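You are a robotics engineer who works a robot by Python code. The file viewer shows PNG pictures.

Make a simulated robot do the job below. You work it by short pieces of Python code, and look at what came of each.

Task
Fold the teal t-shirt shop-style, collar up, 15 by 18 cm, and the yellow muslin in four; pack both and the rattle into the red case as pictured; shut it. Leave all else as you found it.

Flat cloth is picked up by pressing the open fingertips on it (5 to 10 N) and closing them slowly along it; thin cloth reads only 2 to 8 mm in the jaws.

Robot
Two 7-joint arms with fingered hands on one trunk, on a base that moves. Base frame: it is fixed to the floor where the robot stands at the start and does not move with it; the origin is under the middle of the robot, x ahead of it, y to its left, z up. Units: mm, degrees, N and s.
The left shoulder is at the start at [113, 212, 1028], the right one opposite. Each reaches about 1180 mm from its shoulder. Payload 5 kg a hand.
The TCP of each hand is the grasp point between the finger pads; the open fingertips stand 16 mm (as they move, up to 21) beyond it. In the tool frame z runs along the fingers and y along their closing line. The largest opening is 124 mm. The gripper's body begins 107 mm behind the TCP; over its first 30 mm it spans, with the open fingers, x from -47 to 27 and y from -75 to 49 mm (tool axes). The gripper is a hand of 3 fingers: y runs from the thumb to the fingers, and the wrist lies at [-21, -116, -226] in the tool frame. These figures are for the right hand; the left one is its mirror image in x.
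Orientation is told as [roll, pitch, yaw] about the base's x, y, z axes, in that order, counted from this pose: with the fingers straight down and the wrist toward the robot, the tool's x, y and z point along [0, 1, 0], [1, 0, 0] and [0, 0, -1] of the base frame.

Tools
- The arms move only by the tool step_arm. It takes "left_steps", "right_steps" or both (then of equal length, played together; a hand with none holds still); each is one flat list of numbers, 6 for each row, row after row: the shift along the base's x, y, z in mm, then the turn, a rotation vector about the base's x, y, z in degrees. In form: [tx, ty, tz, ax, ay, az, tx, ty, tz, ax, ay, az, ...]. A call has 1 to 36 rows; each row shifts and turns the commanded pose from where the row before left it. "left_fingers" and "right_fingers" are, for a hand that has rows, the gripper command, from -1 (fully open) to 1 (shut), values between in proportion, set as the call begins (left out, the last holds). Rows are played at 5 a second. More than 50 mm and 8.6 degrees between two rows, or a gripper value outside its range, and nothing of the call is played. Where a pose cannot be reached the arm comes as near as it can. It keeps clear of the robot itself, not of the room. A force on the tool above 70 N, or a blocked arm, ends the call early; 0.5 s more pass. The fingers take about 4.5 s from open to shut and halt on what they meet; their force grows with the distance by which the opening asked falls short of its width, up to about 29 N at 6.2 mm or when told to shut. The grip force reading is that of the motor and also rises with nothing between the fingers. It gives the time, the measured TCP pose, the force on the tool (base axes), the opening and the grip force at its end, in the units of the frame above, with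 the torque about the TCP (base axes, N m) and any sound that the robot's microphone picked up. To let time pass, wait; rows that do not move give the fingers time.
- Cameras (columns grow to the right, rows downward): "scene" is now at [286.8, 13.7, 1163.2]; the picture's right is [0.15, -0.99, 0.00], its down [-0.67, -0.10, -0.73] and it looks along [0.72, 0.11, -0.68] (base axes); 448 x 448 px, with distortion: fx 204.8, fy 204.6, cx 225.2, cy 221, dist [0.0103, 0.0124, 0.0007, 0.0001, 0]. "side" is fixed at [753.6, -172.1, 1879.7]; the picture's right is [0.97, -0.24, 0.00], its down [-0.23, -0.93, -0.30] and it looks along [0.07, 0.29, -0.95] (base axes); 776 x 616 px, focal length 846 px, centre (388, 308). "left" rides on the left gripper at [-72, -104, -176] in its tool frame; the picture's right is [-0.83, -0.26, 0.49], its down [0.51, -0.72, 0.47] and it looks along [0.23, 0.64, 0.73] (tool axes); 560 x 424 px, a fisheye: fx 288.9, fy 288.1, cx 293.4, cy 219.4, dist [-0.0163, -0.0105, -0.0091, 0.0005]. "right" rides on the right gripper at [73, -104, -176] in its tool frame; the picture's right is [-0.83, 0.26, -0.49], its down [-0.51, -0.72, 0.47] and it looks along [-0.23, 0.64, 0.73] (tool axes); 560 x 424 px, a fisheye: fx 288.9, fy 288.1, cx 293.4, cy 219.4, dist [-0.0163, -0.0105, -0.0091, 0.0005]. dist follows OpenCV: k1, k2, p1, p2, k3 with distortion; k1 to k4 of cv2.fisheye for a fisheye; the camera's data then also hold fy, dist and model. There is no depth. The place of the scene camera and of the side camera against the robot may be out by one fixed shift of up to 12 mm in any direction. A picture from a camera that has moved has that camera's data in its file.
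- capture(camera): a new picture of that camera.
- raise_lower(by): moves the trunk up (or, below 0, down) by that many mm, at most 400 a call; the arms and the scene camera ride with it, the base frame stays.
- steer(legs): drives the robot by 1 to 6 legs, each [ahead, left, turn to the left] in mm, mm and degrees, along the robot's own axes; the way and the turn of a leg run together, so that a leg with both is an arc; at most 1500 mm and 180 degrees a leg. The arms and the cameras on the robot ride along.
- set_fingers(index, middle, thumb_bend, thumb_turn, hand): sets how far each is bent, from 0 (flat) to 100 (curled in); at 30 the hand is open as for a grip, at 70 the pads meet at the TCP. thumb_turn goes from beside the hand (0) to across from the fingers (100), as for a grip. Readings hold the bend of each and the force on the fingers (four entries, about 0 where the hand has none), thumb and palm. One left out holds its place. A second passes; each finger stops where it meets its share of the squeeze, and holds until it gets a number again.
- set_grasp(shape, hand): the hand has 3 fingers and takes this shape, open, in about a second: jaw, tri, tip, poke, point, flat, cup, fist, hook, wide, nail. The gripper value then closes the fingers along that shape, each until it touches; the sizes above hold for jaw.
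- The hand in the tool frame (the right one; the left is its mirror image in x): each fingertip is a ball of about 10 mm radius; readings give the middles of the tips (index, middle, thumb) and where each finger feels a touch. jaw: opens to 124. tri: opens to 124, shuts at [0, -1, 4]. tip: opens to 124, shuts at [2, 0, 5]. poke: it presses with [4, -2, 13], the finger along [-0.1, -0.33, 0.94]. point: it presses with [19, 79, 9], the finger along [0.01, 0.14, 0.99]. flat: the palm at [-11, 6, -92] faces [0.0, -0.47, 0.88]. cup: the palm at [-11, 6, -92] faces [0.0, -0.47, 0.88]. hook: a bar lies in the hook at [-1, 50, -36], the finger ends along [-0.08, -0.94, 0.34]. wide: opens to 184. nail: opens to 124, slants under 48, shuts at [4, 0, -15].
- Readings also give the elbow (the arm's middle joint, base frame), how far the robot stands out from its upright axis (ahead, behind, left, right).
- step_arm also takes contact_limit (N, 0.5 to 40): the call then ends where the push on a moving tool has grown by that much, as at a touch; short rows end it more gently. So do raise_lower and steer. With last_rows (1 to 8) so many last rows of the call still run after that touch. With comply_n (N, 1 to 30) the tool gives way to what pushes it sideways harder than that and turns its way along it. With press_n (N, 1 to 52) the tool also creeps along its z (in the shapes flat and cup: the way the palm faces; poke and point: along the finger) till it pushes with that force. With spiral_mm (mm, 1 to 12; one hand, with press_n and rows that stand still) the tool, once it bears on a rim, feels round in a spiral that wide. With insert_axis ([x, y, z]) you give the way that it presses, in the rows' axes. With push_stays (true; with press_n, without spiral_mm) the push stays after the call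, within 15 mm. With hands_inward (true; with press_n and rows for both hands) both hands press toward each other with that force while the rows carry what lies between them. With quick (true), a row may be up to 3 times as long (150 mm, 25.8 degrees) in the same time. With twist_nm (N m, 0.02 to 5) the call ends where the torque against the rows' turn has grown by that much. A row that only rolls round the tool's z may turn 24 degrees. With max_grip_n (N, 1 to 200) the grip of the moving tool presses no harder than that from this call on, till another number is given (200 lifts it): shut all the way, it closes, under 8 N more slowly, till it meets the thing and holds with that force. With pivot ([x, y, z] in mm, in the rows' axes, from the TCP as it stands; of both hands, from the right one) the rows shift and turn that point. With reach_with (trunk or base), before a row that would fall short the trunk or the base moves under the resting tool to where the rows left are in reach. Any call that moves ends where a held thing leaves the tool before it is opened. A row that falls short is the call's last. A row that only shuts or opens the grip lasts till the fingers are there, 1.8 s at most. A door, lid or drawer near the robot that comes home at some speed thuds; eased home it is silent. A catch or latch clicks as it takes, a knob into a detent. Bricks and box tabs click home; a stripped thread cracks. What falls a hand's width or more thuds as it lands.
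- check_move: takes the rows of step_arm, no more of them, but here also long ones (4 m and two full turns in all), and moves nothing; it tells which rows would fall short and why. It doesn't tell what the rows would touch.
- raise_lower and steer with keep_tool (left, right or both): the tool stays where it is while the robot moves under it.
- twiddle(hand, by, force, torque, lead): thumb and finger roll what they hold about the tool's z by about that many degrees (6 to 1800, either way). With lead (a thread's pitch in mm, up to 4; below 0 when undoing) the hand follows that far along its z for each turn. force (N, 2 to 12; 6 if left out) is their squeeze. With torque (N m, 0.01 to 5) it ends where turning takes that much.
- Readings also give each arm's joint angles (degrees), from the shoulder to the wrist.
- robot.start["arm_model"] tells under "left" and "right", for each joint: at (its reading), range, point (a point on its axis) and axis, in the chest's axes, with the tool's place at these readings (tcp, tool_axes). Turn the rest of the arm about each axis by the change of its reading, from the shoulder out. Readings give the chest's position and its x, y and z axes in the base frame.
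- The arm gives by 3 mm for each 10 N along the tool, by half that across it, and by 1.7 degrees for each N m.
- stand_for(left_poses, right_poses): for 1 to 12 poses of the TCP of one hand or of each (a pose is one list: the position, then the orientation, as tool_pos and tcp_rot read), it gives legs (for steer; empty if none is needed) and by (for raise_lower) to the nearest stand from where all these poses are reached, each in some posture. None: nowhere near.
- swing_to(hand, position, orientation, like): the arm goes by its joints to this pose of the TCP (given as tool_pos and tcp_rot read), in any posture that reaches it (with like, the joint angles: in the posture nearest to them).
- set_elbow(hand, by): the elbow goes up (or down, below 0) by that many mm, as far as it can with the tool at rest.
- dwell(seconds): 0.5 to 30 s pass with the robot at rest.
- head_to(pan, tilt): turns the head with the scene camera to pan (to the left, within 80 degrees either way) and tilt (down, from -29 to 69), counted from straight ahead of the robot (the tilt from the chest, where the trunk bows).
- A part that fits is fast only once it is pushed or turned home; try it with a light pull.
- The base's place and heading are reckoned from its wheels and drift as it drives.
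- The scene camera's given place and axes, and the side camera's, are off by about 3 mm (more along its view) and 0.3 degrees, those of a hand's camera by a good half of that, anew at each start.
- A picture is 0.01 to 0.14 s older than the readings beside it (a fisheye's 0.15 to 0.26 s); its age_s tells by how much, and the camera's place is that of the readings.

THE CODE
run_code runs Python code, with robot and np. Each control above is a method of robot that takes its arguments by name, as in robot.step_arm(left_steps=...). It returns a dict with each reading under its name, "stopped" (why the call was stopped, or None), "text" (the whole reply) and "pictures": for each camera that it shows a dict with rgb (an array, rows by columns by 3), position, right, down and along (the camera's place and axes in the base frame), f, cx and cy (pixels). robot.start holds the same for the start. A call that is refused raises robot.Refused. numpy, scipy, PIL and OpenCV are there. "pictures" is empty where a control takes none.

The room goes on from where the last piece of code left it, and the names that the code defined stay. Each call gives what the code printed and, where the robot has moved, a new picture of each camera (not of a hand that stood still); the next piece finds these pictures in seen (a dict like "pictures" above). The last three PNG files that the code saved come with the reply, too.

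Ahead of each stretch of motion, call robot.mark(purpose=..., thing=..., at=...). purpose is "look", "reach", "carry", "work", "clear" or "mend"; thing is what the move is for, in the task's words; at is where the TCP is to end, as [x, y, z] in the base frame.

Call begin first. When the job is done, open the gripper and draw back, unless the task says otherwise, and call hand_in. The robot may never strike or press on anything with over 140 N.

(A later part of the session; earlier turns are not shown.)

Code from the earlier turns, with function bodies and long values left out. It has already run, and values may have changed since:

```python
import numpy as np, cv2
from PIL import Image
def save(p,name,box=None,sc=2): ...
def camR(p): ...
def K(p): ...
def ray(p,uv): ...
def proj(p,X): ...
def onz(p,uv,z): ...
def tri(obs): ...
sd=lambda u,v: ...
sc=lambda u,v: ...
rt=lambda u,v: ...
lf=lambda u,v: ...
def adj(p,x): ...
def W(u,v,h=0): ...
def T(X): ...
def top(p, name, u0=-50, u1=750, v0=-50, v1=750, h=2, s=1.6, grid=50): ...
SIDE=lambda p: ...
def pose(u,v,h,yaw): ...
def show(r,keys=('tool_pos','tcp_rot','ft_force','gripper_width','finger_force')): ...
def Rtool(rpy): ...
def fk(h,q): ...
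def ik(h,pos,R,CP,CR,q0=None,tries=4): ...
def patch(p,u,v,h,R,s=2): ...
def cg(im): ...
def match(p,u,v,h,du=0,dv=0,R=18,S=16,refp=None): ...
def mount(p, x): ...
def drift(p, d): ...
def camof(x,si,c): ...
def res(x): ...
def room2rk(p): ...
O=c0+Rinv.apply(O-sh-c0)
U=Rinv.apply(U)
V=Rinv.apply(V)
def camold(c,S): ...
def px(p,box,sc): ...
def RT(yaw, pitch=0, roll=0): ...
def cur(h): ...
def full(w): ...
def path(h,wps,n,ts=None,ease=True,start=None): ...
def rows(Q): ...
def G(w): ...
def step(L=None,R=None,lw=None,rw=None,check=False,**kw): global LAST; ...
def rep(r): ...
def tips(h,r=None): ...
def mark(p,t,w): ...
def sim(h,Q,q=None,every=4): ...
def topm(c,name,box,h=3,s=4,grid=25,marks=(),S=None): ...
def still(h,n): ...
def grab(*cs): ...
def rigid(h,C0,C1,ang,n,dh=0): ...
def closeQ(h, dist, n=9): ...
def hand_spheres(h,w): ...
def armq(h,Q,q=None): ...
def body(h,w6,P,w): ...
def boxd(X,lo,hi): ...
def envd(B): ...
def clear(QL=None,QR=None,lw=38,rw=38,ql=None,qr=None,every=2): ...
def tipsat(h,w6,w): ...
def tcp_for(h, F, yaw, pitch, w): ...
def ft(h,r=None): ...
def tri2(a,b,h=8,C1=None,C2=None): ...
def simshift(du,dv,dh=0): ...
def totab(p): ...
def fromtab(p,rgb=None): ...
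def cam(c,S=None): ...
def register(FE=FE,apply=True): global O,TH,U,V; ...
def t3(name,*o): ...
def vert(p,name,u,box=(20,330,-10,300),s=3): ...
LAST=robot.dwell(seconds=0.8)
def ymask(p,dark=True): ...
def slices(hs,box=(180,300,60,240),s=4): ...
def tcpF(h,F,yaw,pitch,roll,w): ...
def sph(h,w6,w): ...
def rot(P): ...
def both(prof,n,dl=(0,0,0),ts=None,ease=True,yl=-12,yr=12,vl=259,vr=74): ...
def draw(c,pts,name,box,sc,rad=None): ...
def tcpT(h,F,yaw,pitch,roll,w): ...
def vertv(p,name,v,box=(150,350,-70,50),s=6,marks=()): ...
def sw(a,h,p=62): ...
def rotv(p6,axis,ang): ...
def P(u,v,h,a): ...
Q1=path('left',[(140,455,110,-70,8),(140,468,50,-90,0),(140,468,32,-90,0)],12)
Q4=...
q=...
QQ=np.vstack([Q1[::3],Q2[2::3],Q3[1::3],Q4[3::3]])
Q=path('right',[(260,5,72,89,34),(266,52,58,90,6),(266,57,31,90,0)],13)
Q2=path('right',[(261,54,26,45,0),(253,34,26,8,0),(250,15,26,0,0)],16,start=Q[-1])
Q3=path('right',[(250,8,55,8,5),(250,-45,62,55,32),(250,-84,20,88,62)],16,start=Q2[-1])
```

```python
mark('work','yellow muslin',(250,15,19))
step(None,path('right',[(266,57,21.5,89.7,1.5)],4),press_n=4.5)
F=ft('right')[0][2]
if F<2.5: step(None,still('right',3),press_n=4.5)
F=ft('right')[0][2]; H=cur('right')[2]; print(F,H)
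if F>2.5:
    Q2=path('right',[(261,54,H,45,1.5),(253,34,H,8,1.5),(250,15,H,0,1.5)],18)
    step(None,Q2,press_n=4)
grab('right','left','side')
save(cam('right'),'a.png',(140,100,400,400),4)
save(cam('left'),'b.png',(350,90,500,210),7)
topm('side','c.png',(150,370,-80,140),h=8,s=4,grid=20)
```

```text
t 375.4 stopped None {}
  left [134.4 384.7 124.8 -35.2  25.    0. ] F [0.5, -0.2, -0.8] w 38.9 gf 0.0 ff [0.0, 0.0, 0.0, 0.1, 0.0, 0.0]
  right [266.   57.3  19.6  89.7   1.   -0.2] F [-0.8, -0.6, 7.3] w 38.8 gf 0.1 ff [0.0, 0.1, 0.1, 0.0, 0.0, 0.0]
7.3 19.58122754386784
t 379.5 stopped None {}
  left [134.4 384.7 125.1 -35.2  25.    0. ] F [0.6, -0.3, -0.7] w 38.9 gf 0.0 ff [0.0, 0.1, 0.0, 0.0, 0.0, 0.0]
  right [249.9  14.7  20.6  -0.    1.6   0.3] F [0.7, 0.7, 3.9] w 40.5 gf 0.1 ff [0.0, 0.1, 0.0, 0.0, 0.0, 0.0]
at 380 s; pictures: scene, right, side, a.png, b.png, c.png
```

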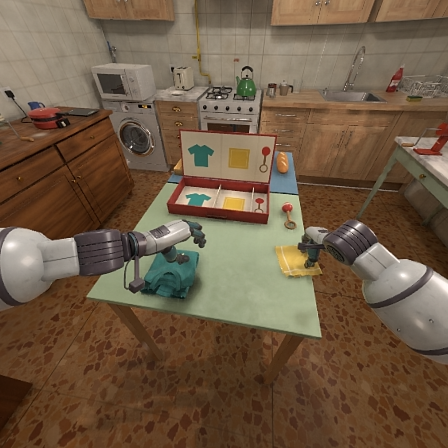

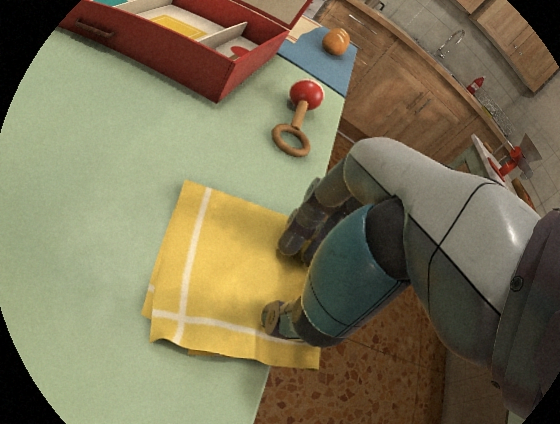

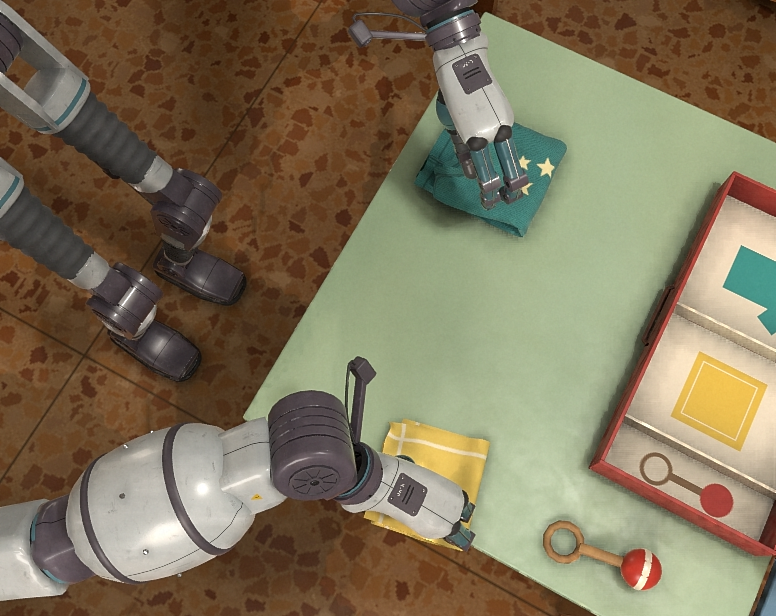

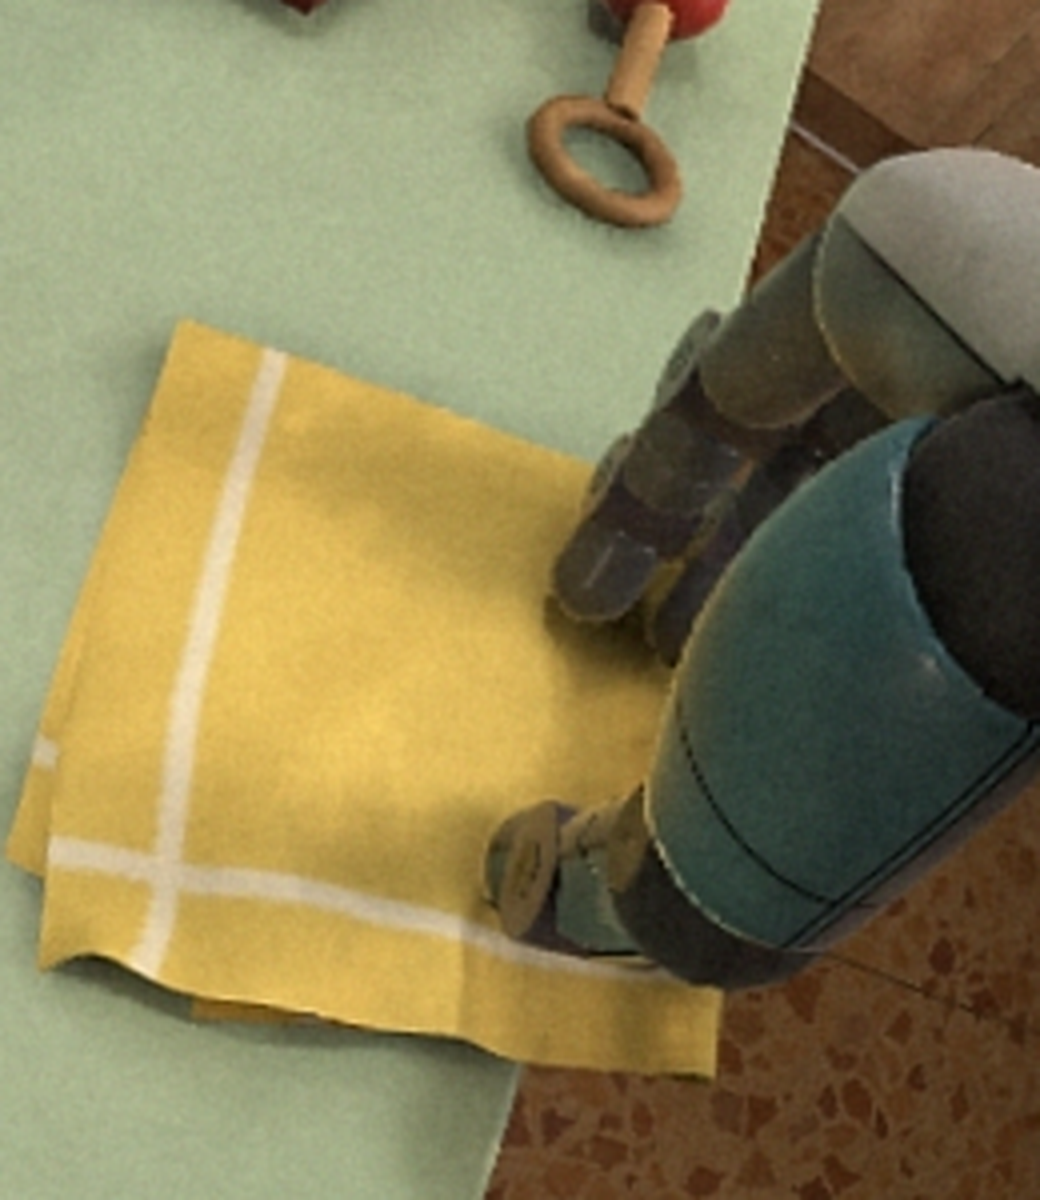

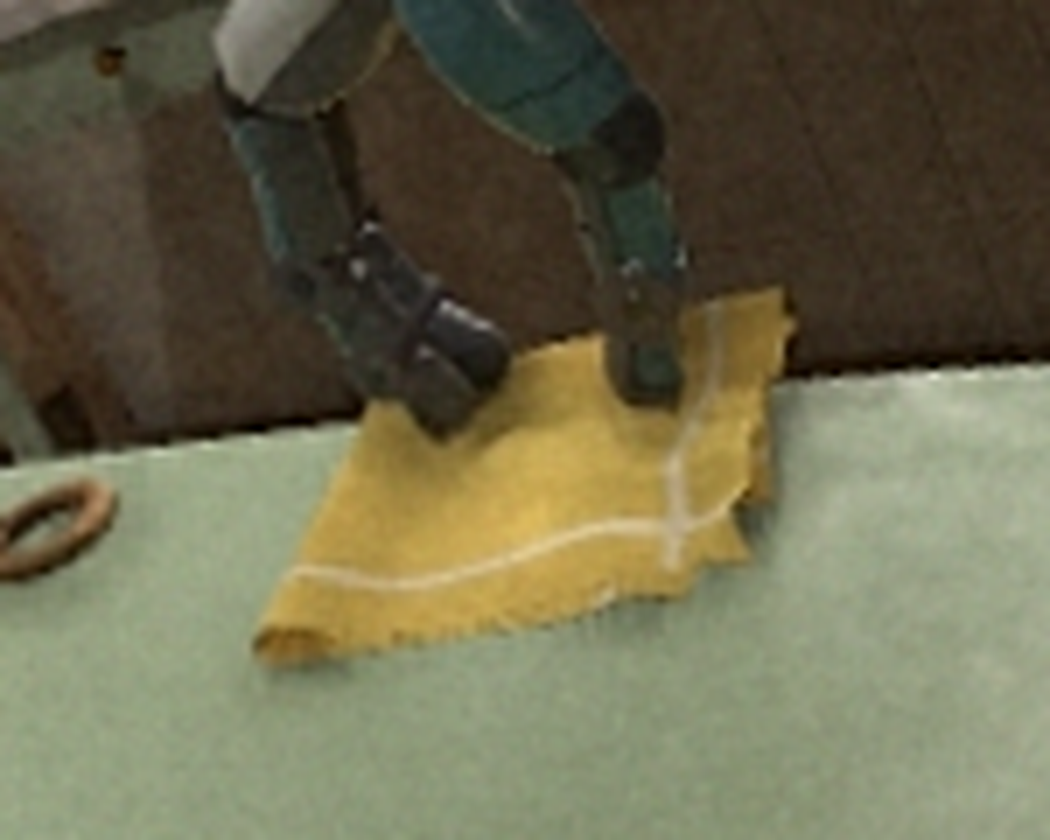

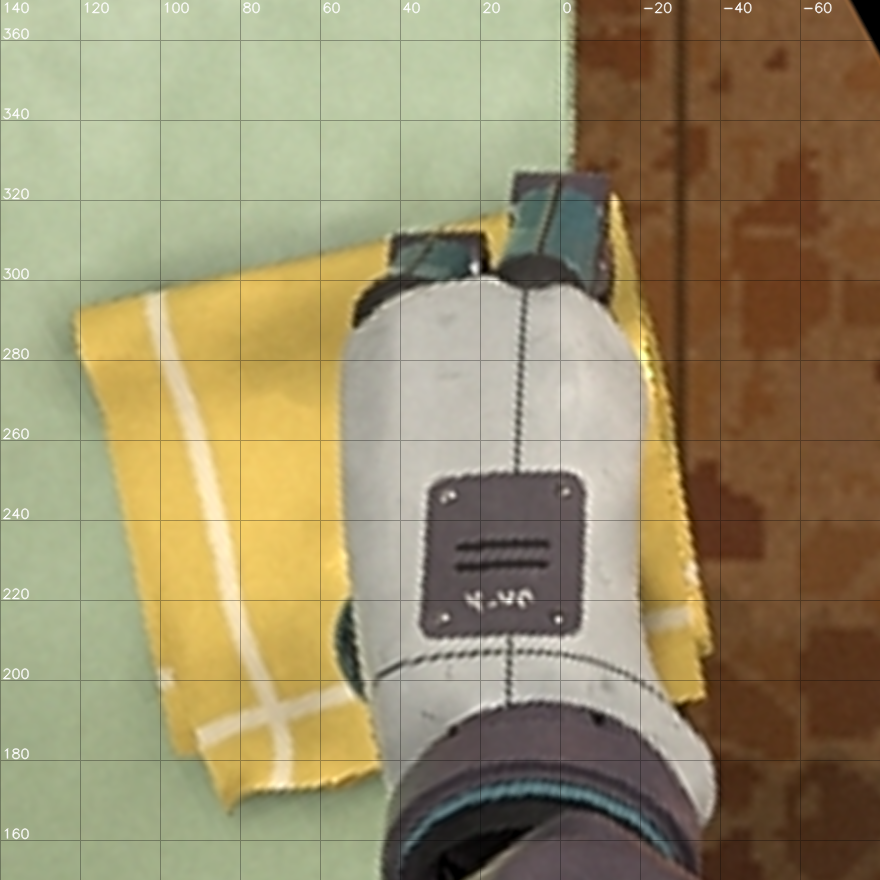

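```python
H=cur('right')[2]
Q2=path('right',[(250,4.5,H,-10,1.5)],5)
print(tipsat('right',Q2[-1],40).round())
mark('work','yellow muslin',(250,4.5,H))
step(None,Q2,press_n=4)
mark('reach','yellow muslin',(256,-84,6))
step(None,path('right',[(250,4,42,-9,2)],2,ease=False))
Q3=path('right',[(251,-8,66,12,10),(254,-55,60,58,36),(256,-84,8,88,64)],17)
print(np.array([tipsat('right',q,56)[[0,2]].ravel() for q in Q3]).round())
step(None,Q3,rw=58)
grab('right','left','side')
vertv(cam('right'),'a.png',-30,box=(150,350,-60,50))
topm('side','c.png',(150,370,-100,140),h=8,s=4,grid=20)
```

```text
[[281.   8.  17.]
 [277. -16.  17.]
 [221.  10.  17.]]
t 380.9 stopped None {}
  left [134.5 384.9 124.9 -35.2  25.    0. ] F [0.6, -0.3, -0.8] w 38.9 gf 0.1 ff [0.0, 0.0, 0.1, 0.0, 0.0, 0.0]
  right [250.    4.4  20.6  -9.8   1.6  -0.1] F [-0.1, 1.0, 4.5] w 38.6 gf 0.1 ff [0.0, 0.0, 0.0, 0.0, 0.0, 0.0]
t 381.7 stopped None {}
  left [134.6 384.7 125.1 -35.2  25.    0. ] F [0.4, 0.0, -0.6] w 38.9 gf 0.1 ff [0.0, 0.1, 0.0, 0.0, 0.0, 0.1]
  right [250.1   4.1  40.8  -9.    2.4   0.1] F [-0.4, 0.2, -0.2] w 38.2 gf 0.1 ff [0.0, 0.0, 0.0, 0.0, 0.0, 0.0]
[[289.   7.  38. 213.  10.  36.]
 [289.   8.  45. 213.   6.  41.]
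 [289.   8.  54. 213.   0.  48.]
 [288.   9.  62. 213.  -6.  54.]
 [287.   9.  68. 215. -14.  57.]
 [285.   8.  70. 217. -24.  55.]
 [282.   5.  72. 219. -34.  52.]
 [279.   0.  74. 223. -46.  49.]
 [274.  -6.  76. 227. -58.  45.]
 [270. -12.  77. 232. -68.  41.]
 [266. -20.  79. 237. -77.  37.]
 [261. -27.  79. 241. -83.  32.]
 [258. -34.  75. 245. -88.  23.]
 [254. -41.  68. 249. -92.  12.]
 [252. -48.  61. 251. -95.   0.]
 [250. -54.  53. 253. -96. -10.]
 [249. -59.  46. 255. -97. -20.]
 [248. -63.  40. 256. -98. -27.]]
Traceback (most recent call last):
  File "code152", line 10, in <module>
    step(None,Q3,rw=58)
    ~~~~^^^^^^^^^^^^^^^
  File "code12", line 38, in step
    r=robot.step_arm(**a,**kw); LAST=r; rep(r); return r
Refused: row 7 steps farther than a row can; nothing moved
at 382 s; pictures: scene, right, side
```

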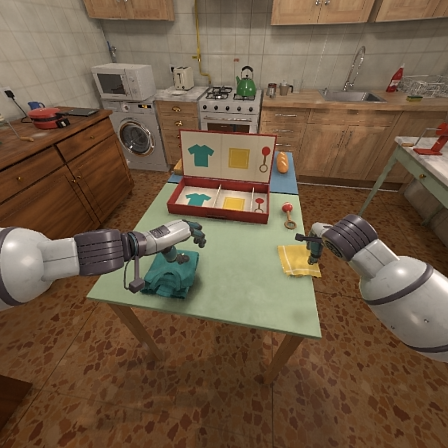

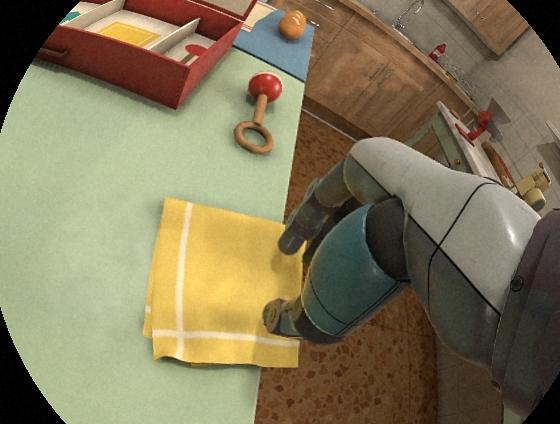

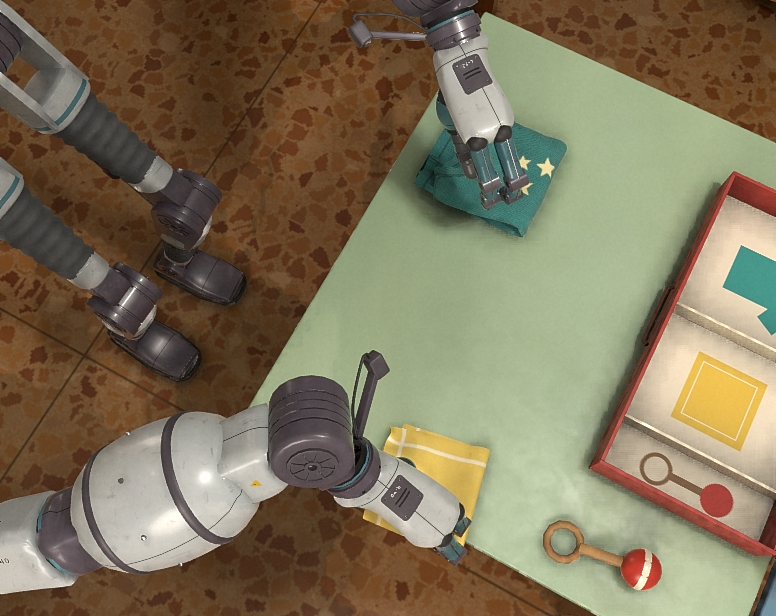

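```python
def auto(h,wps,n0=4,vmax=35,rmax=8.0,**kw):
    for n in range(n0,80):
        Q=path(h,wps,n,**kw); v=np.array(rows(Q)).reshape(-1,6)
        if np.linalg.norm(v[:,:3],axis=1).max()<=vmax and np.linalg.norm(v[:,3:],axis=1).max()<=rmax: return Q
Q3=auto('right',[(251,-8,66,12,10),(254,-55,60,58,36),(256,-84,8,88,64)]); print(len(Q3))
step(None,Q3,rw=58)
grab('right','left','side')
vertv(cam('right'),'a.png',-30,box=(150,350,-60,50))
topm('side','c.png',(150,370,-100,140),h=8,s=4,grid=20)
```

```text
21
t 386.2 stopped None {}
  left [134.8 384.6 124.9 -35.2  25.    0. ] F [0.2, 0.1, -0.8] w 38.9 gf 0.0 ff [0.0, 0.0, 0.0, 0.0, 0.0, 0.0]
  right [256.5 -83.3   8.   88.3  63.9  -0.8] F [0.0, 0.1, -0.5] w 55.8 gf 0.1 ff [0.1, 0.0, 0.1, 0.0, 0.0, 0.0]
at 386 s; pictures: scene, right, side, a.png, c.png
```

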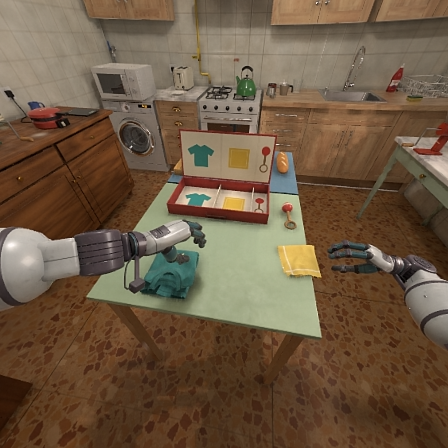

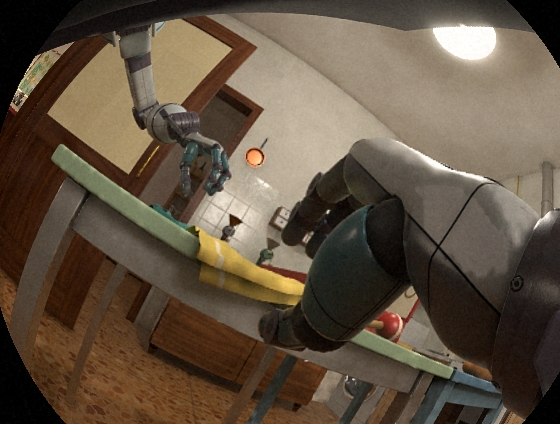

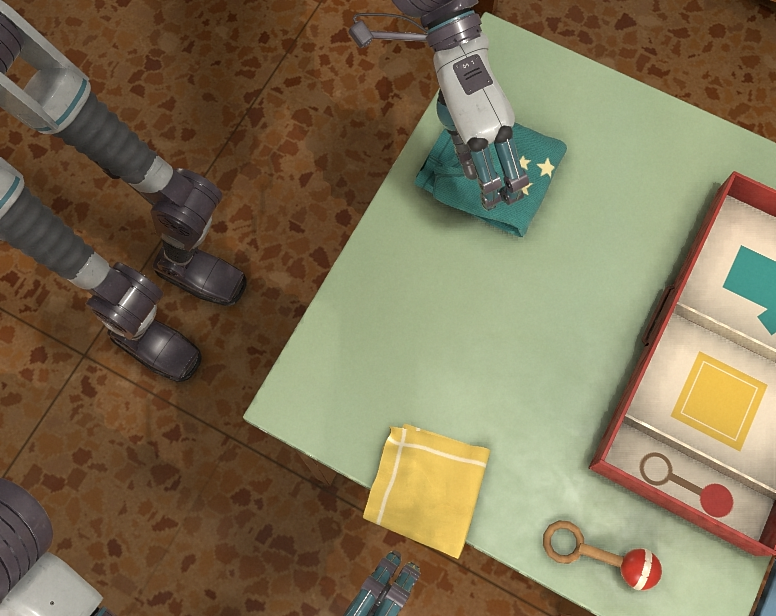

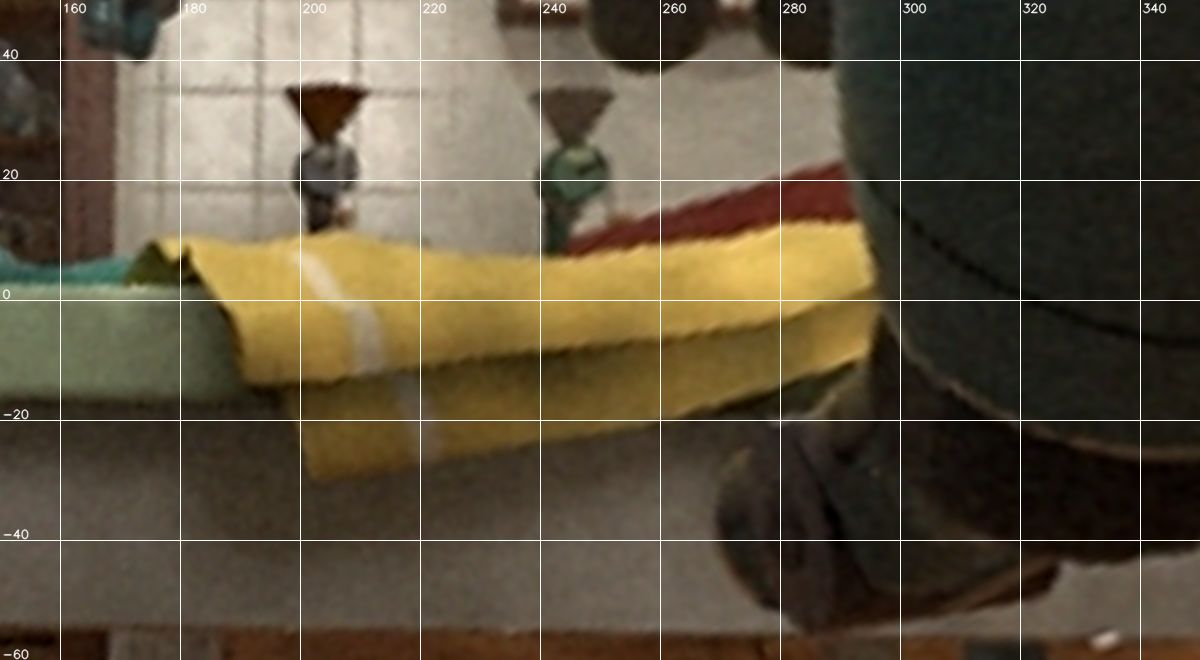

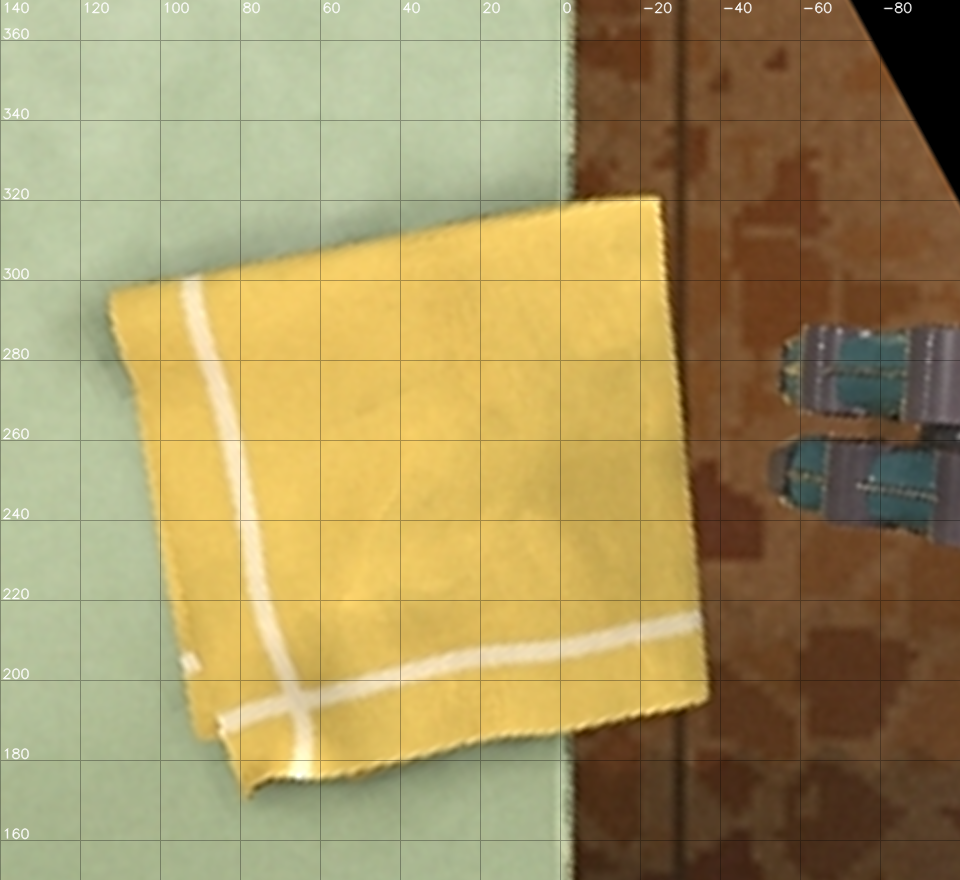

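```python
Y=96
wp=[tcpT('right',(u,v,h),y,p,0,56) for u,v,h,y,p in [(257,-55,-40,92,67),(254,-19,-39,Y,69),(254,-15.5,-29,Y,69)]]
Q=path('right',wp,9,ts=[0.4,0.8,1.0])
Qc=path('right',[(254,-17.5,9,Y,68)],10,ease=False,start=Q[-1]); Qc=np.vstack([Qc,Qc[-1:],Qc[-1:]])
print(np.round(wp,1))
r_=robot.check_move(right_steps=rows(np.vstack([Q,Qc[1:]])))['text']; print(r_[:300])
if 'every row' in r_:
    mark('reach','yellow muslin',(254,-17.5,9))
    step(None,Q)
    step(None,Qc,rw=0,max_grip_n=13)
    grab('right','side')
    print(tips('right'))
    save(cam('right'),'a.png',(140,160,380,380),5)
    topm('side','b.png',(150,370,-100,140),h=8,s=4,grid=20)
```

```text
[[256.6 -42.9  -3.8  92.   67.    0. ]
 [252.9  -8.2  -2.4  96.   69.    0. ]
 [252.9  -4.7   7.6  96.   69.    0. ]]
every row is in reach
right fingertips at the last pose, as now bent (base frame): [[787.0, -104.0, 835.0], [807.0, -119.0, 835.0], [775.0, -133.0, 762.0]]
t 388.6 stopped None {}
  left [134.6 384.7 124.8 -35.2  25.    0. ] F [-0.1, 0.3, -0.8] w 38.9 gf 0.0 ff [0.0, 0.0, 0.0, 0.0, 0.0, 0.1]
  right [252.5  -5.6   7.3  95.6  68.8   0.8] F [0.0, 0.0, -0.8] w 55.8 gf 0.1 ff [0.0, 0.0, 0.0, 0.0, 0.0, 0.0]
t 391.3 stopped None {}
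  left [134.8 384.7 124.8 -35.2  25.    0. ] F [-0.1, 0.2, -0.8] w 38.9 gf 0.1 ff [0.0, 0.0, 0.0, 0.1, 0.0, 0.0]
  right [253.7 -18.2   8.4  95.7  67.9   0.6] F [-0.5, -0.5, -0.4] w 0.0 gf 13.2 ff [0.0, 0.1, 0.0, 0.0, 0.1, 0.0]
[[244.1 -12.   11.1]
 [267.6  -9.4  11.7]
 [253.8 -20.1  -6.9]]
at 391 s; pictures: scene, right, side, a.png, b.png
```

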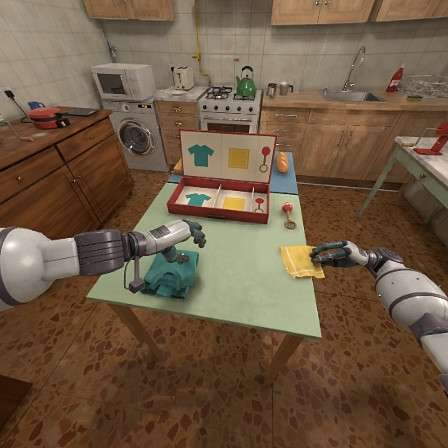

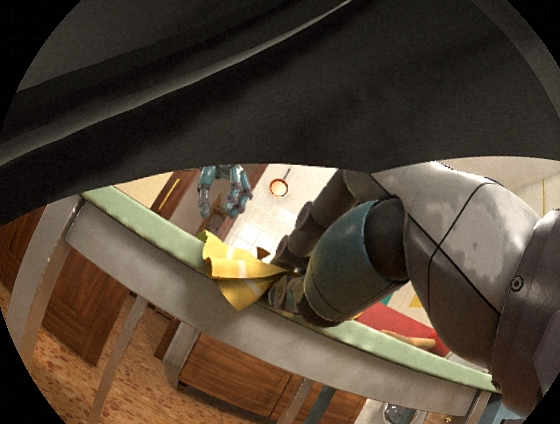

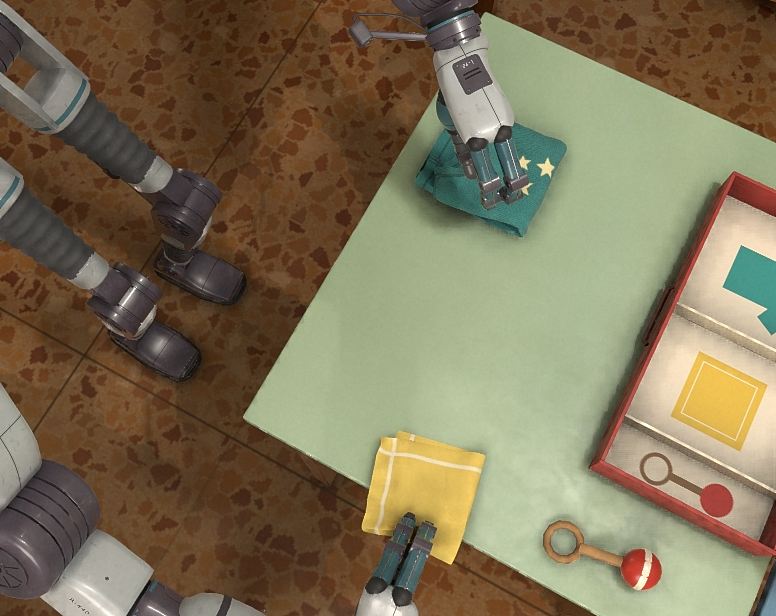

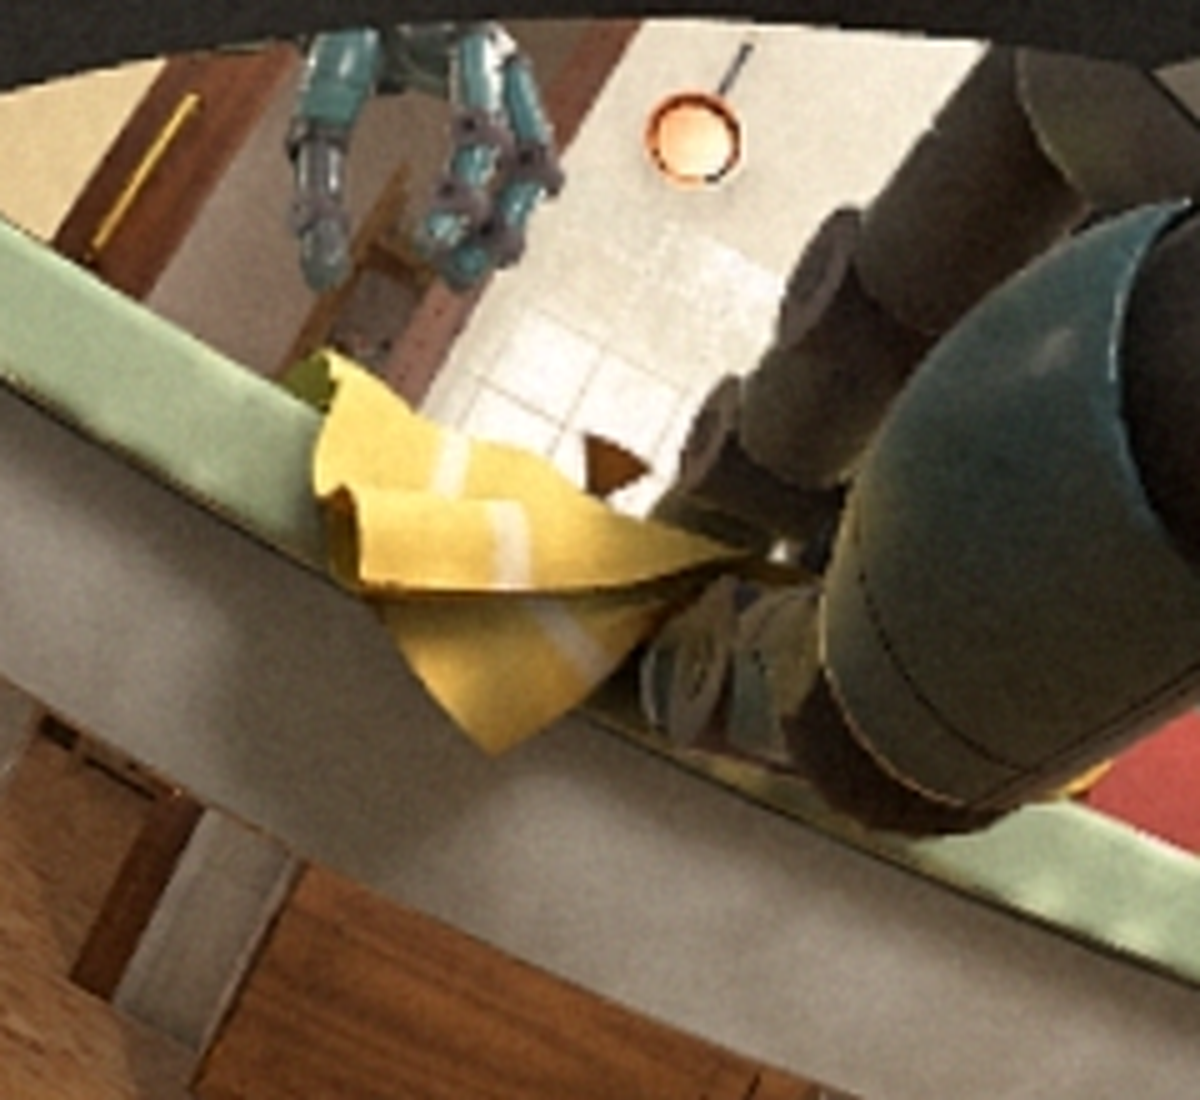

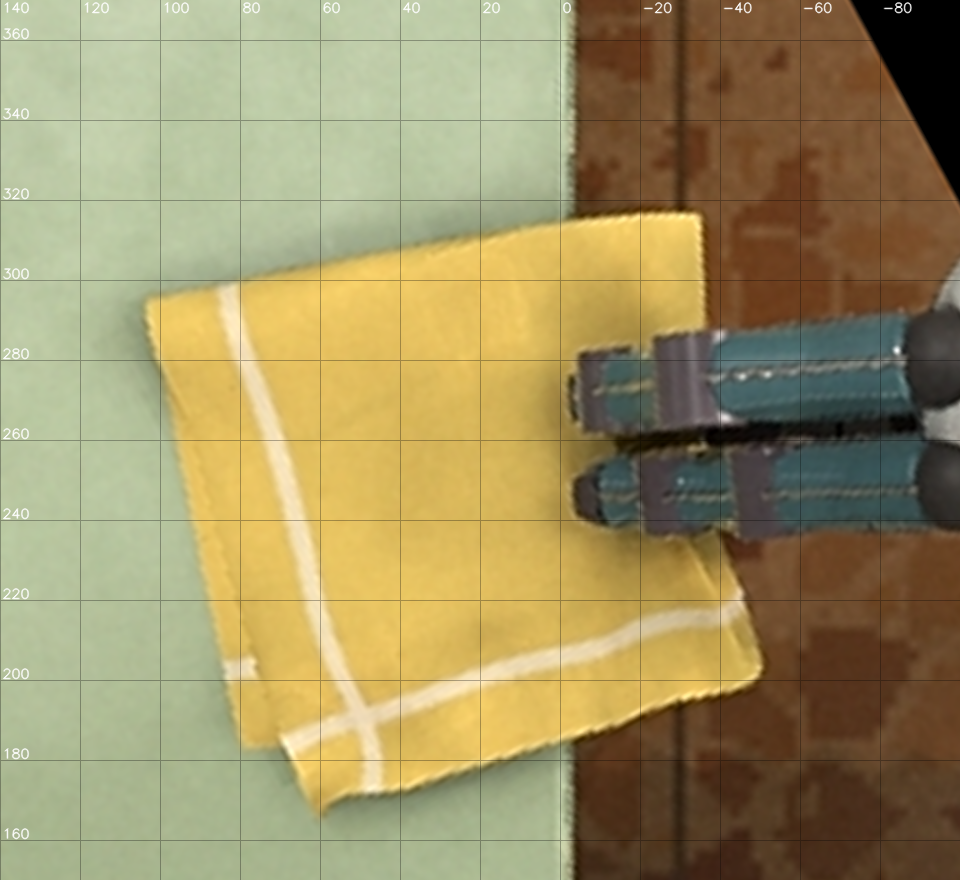

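```python
Q=auto('right',[(254,-16,70,95,58),(262,10,160,88,42),(400,190,212,38,36),(560,305,200,-2,34),(590,312,168,-5,33)],n0=24)
print(len(Q)); clear(None,Q,39,0)
r_=robot.check_move(right_steps=rows(Q))['text']; print(r_[:300])
if 'every row' in r_:
    mark('carry','yellow muslin',(500,312,40))
    step(None,Q)
    grab('right','left','side','scene')
    save(cam('right'),'a.png',None,2)
    save(cam('scene'),'b.png',(180,130,320,240),8)
    save(cam('left'),'c.png',None,2)
```

```text
28
{'hands': (81, (2, 22), 27), 'Rlid': (43, 1, 27)}
every row is in reach
right fingertips at the last pose, as now bent (base frame): [[1265.0, -116.0, 959.0], [1247.0, -133.0, 959.0], [1247.0, -109.0, 949.0]]
t 397.1 stopped None {}
  left [135.1 384.9 125.  -35.2  25.    0. ] F [0.3, 0.2, -1.0] w 38.9 gf 0.1 ff [0.0, 0.1, 0.0, 0.1, 0.0, 0.0]
  right [590.1 312.9 169.3  -4.9  33.1  -0.2] F [-0.1, 0.1, 0.3] w 0.0 gf 13.0 ff [0.1, 0.0, 0.1, 0.0, 0.0, 0.0]
at 398 s; pictures: scene, right, side, a.png, b.png, c.png
```

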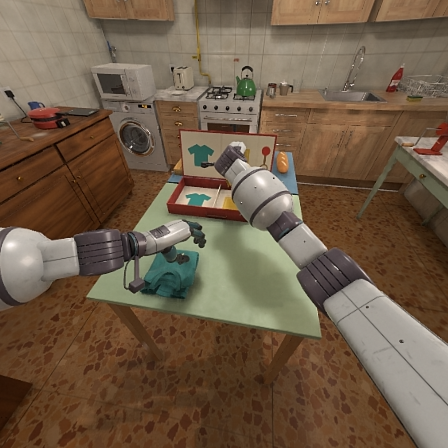

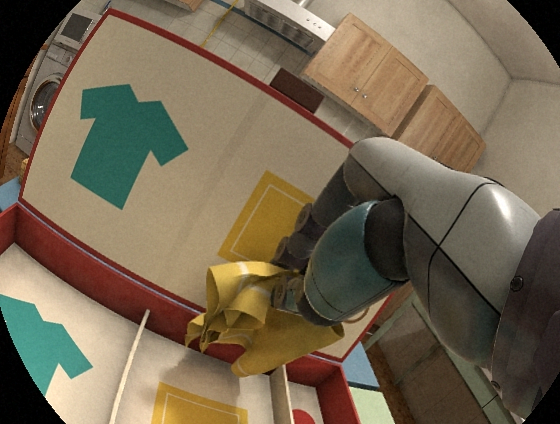

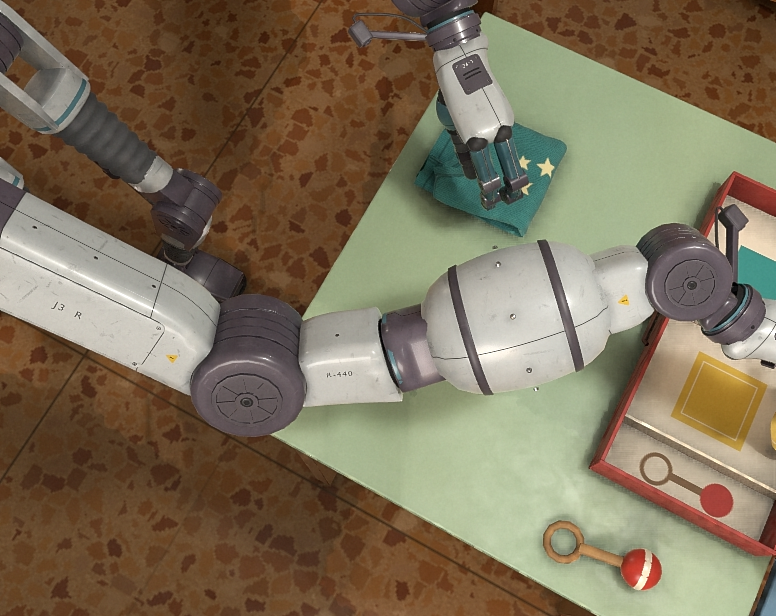

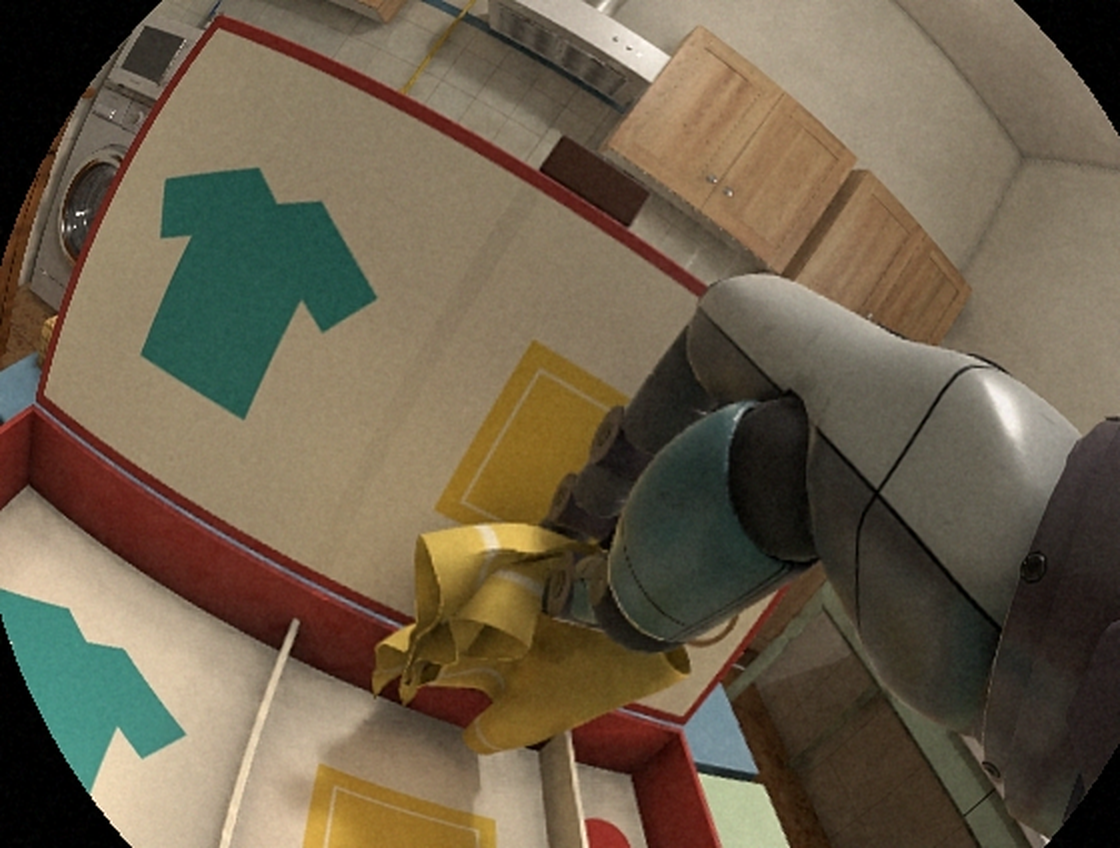

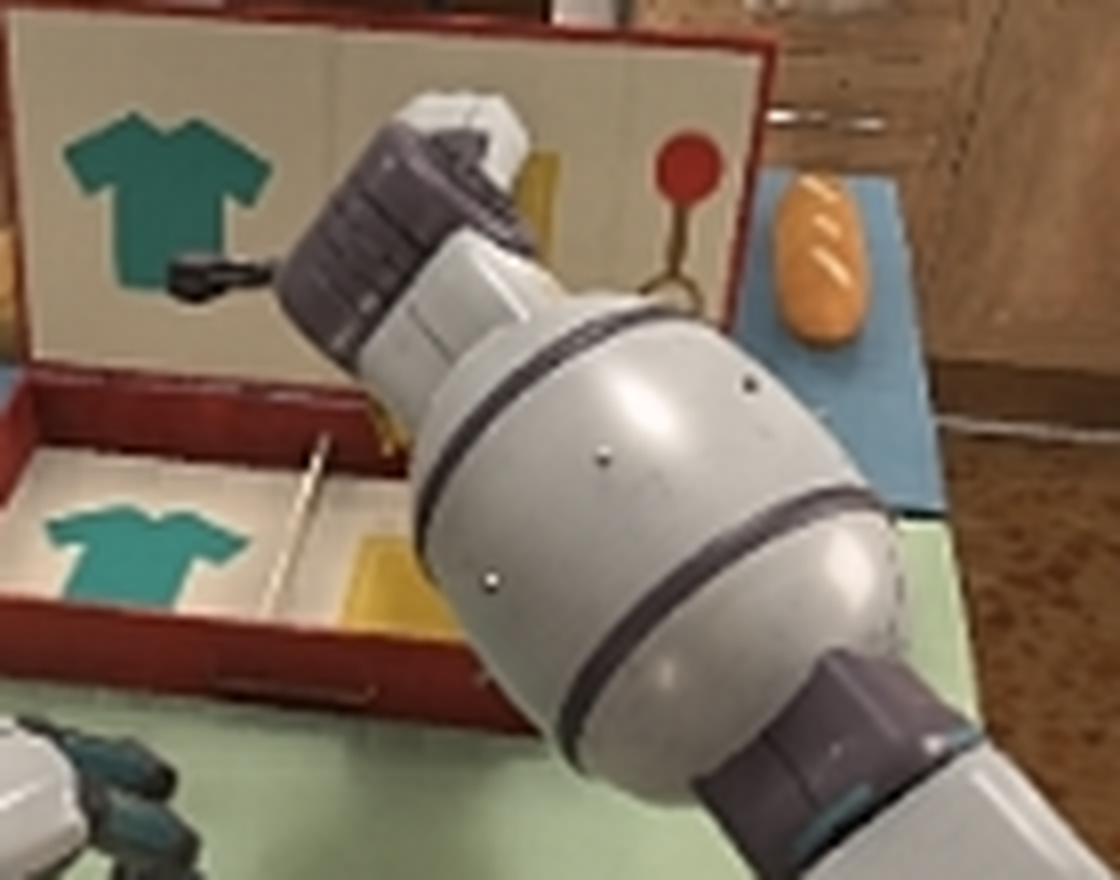

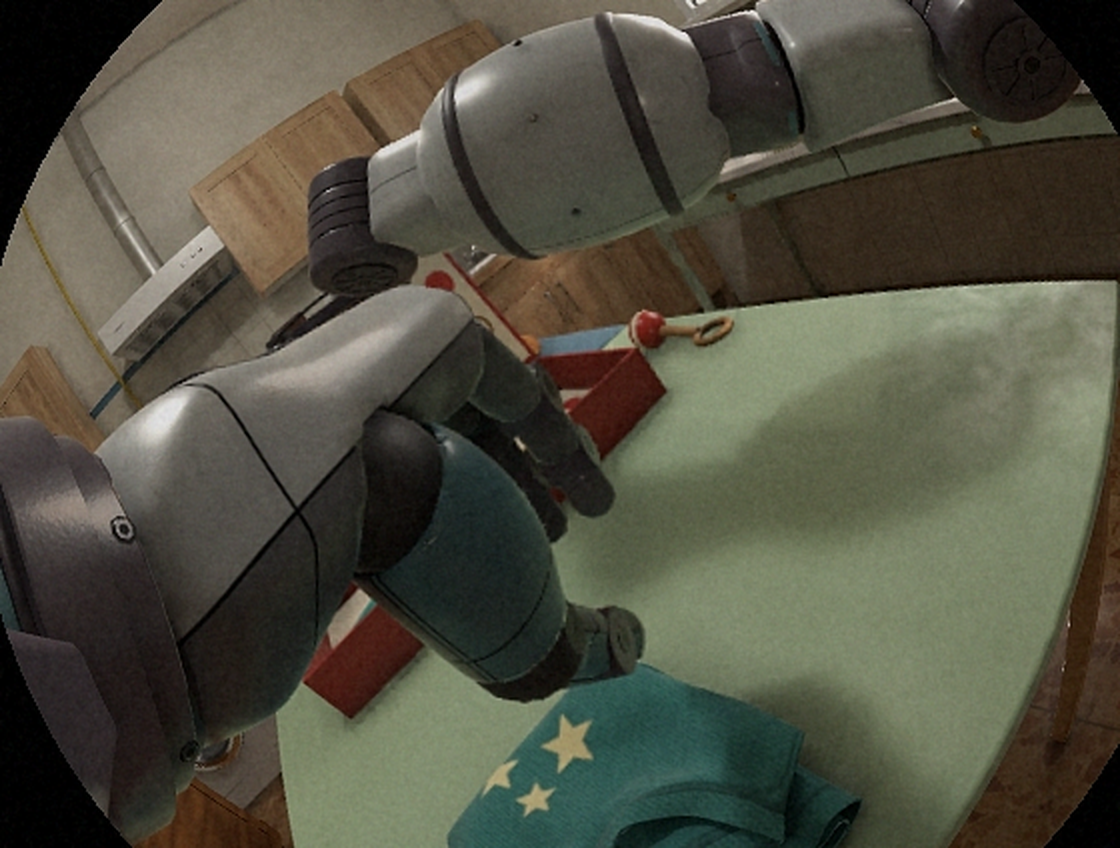

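```python
save(cam('right'),'a.png',(170,240,360,400),7)
def vertu(p,name,u,box=(200,420,0,220),s=4):
    v0,v1,h0,h1=box; vv=v1-np.arange(int((v1-v0)*s))/s; hh=h1-np.arange(int((h1-h0)*s))/s; VV,HH=np.meshgrid(vv,hh)
    X=O+u*U+VV[...,None]*V+HH[...,None]*np.array([0,0,1]); uv=proj(p,X.reshape(-1,3)).reshape(VV.shape+(2,)).astype(np.float32)
    im=cv2.remap(np.ascontiguousarray(p['rgb']),uv[...,0],uv[...,1],cv2.INTER_CUBIC)
    for v in range(0,900,20):
        if v0<=v<=v1: x=int((v1-v)*s); cv2.line(im,(x,0),(x,im.shape[0]),(255,255,255),1); cv2.putText(im,str(v),(x+2,12),0,.4,(255,255,255),1,cv2.LINE_AA)
    for h in range(-200,400,20):
        if h0<=h<=h1: y=int((h1-h)*s); cv2.line(im,(0,y),(im.shape[1],y),(255,255,255),1); cv2.putText(im,str(h),(2,y-2),0,.4,(255,255,255),1,cv2.LINE_AA)
    Image.fromarray(im).save(name)
vertu(cam('right'),'b.png',600)
print(T(cam('right')['position']))
topm('right','c.png',(480,680,200,480),h=5,s=4,grid=20)
```

```text
[411.8 398.3 259.8]
at 398 s; pictures: a.png, b.png, c.png
```

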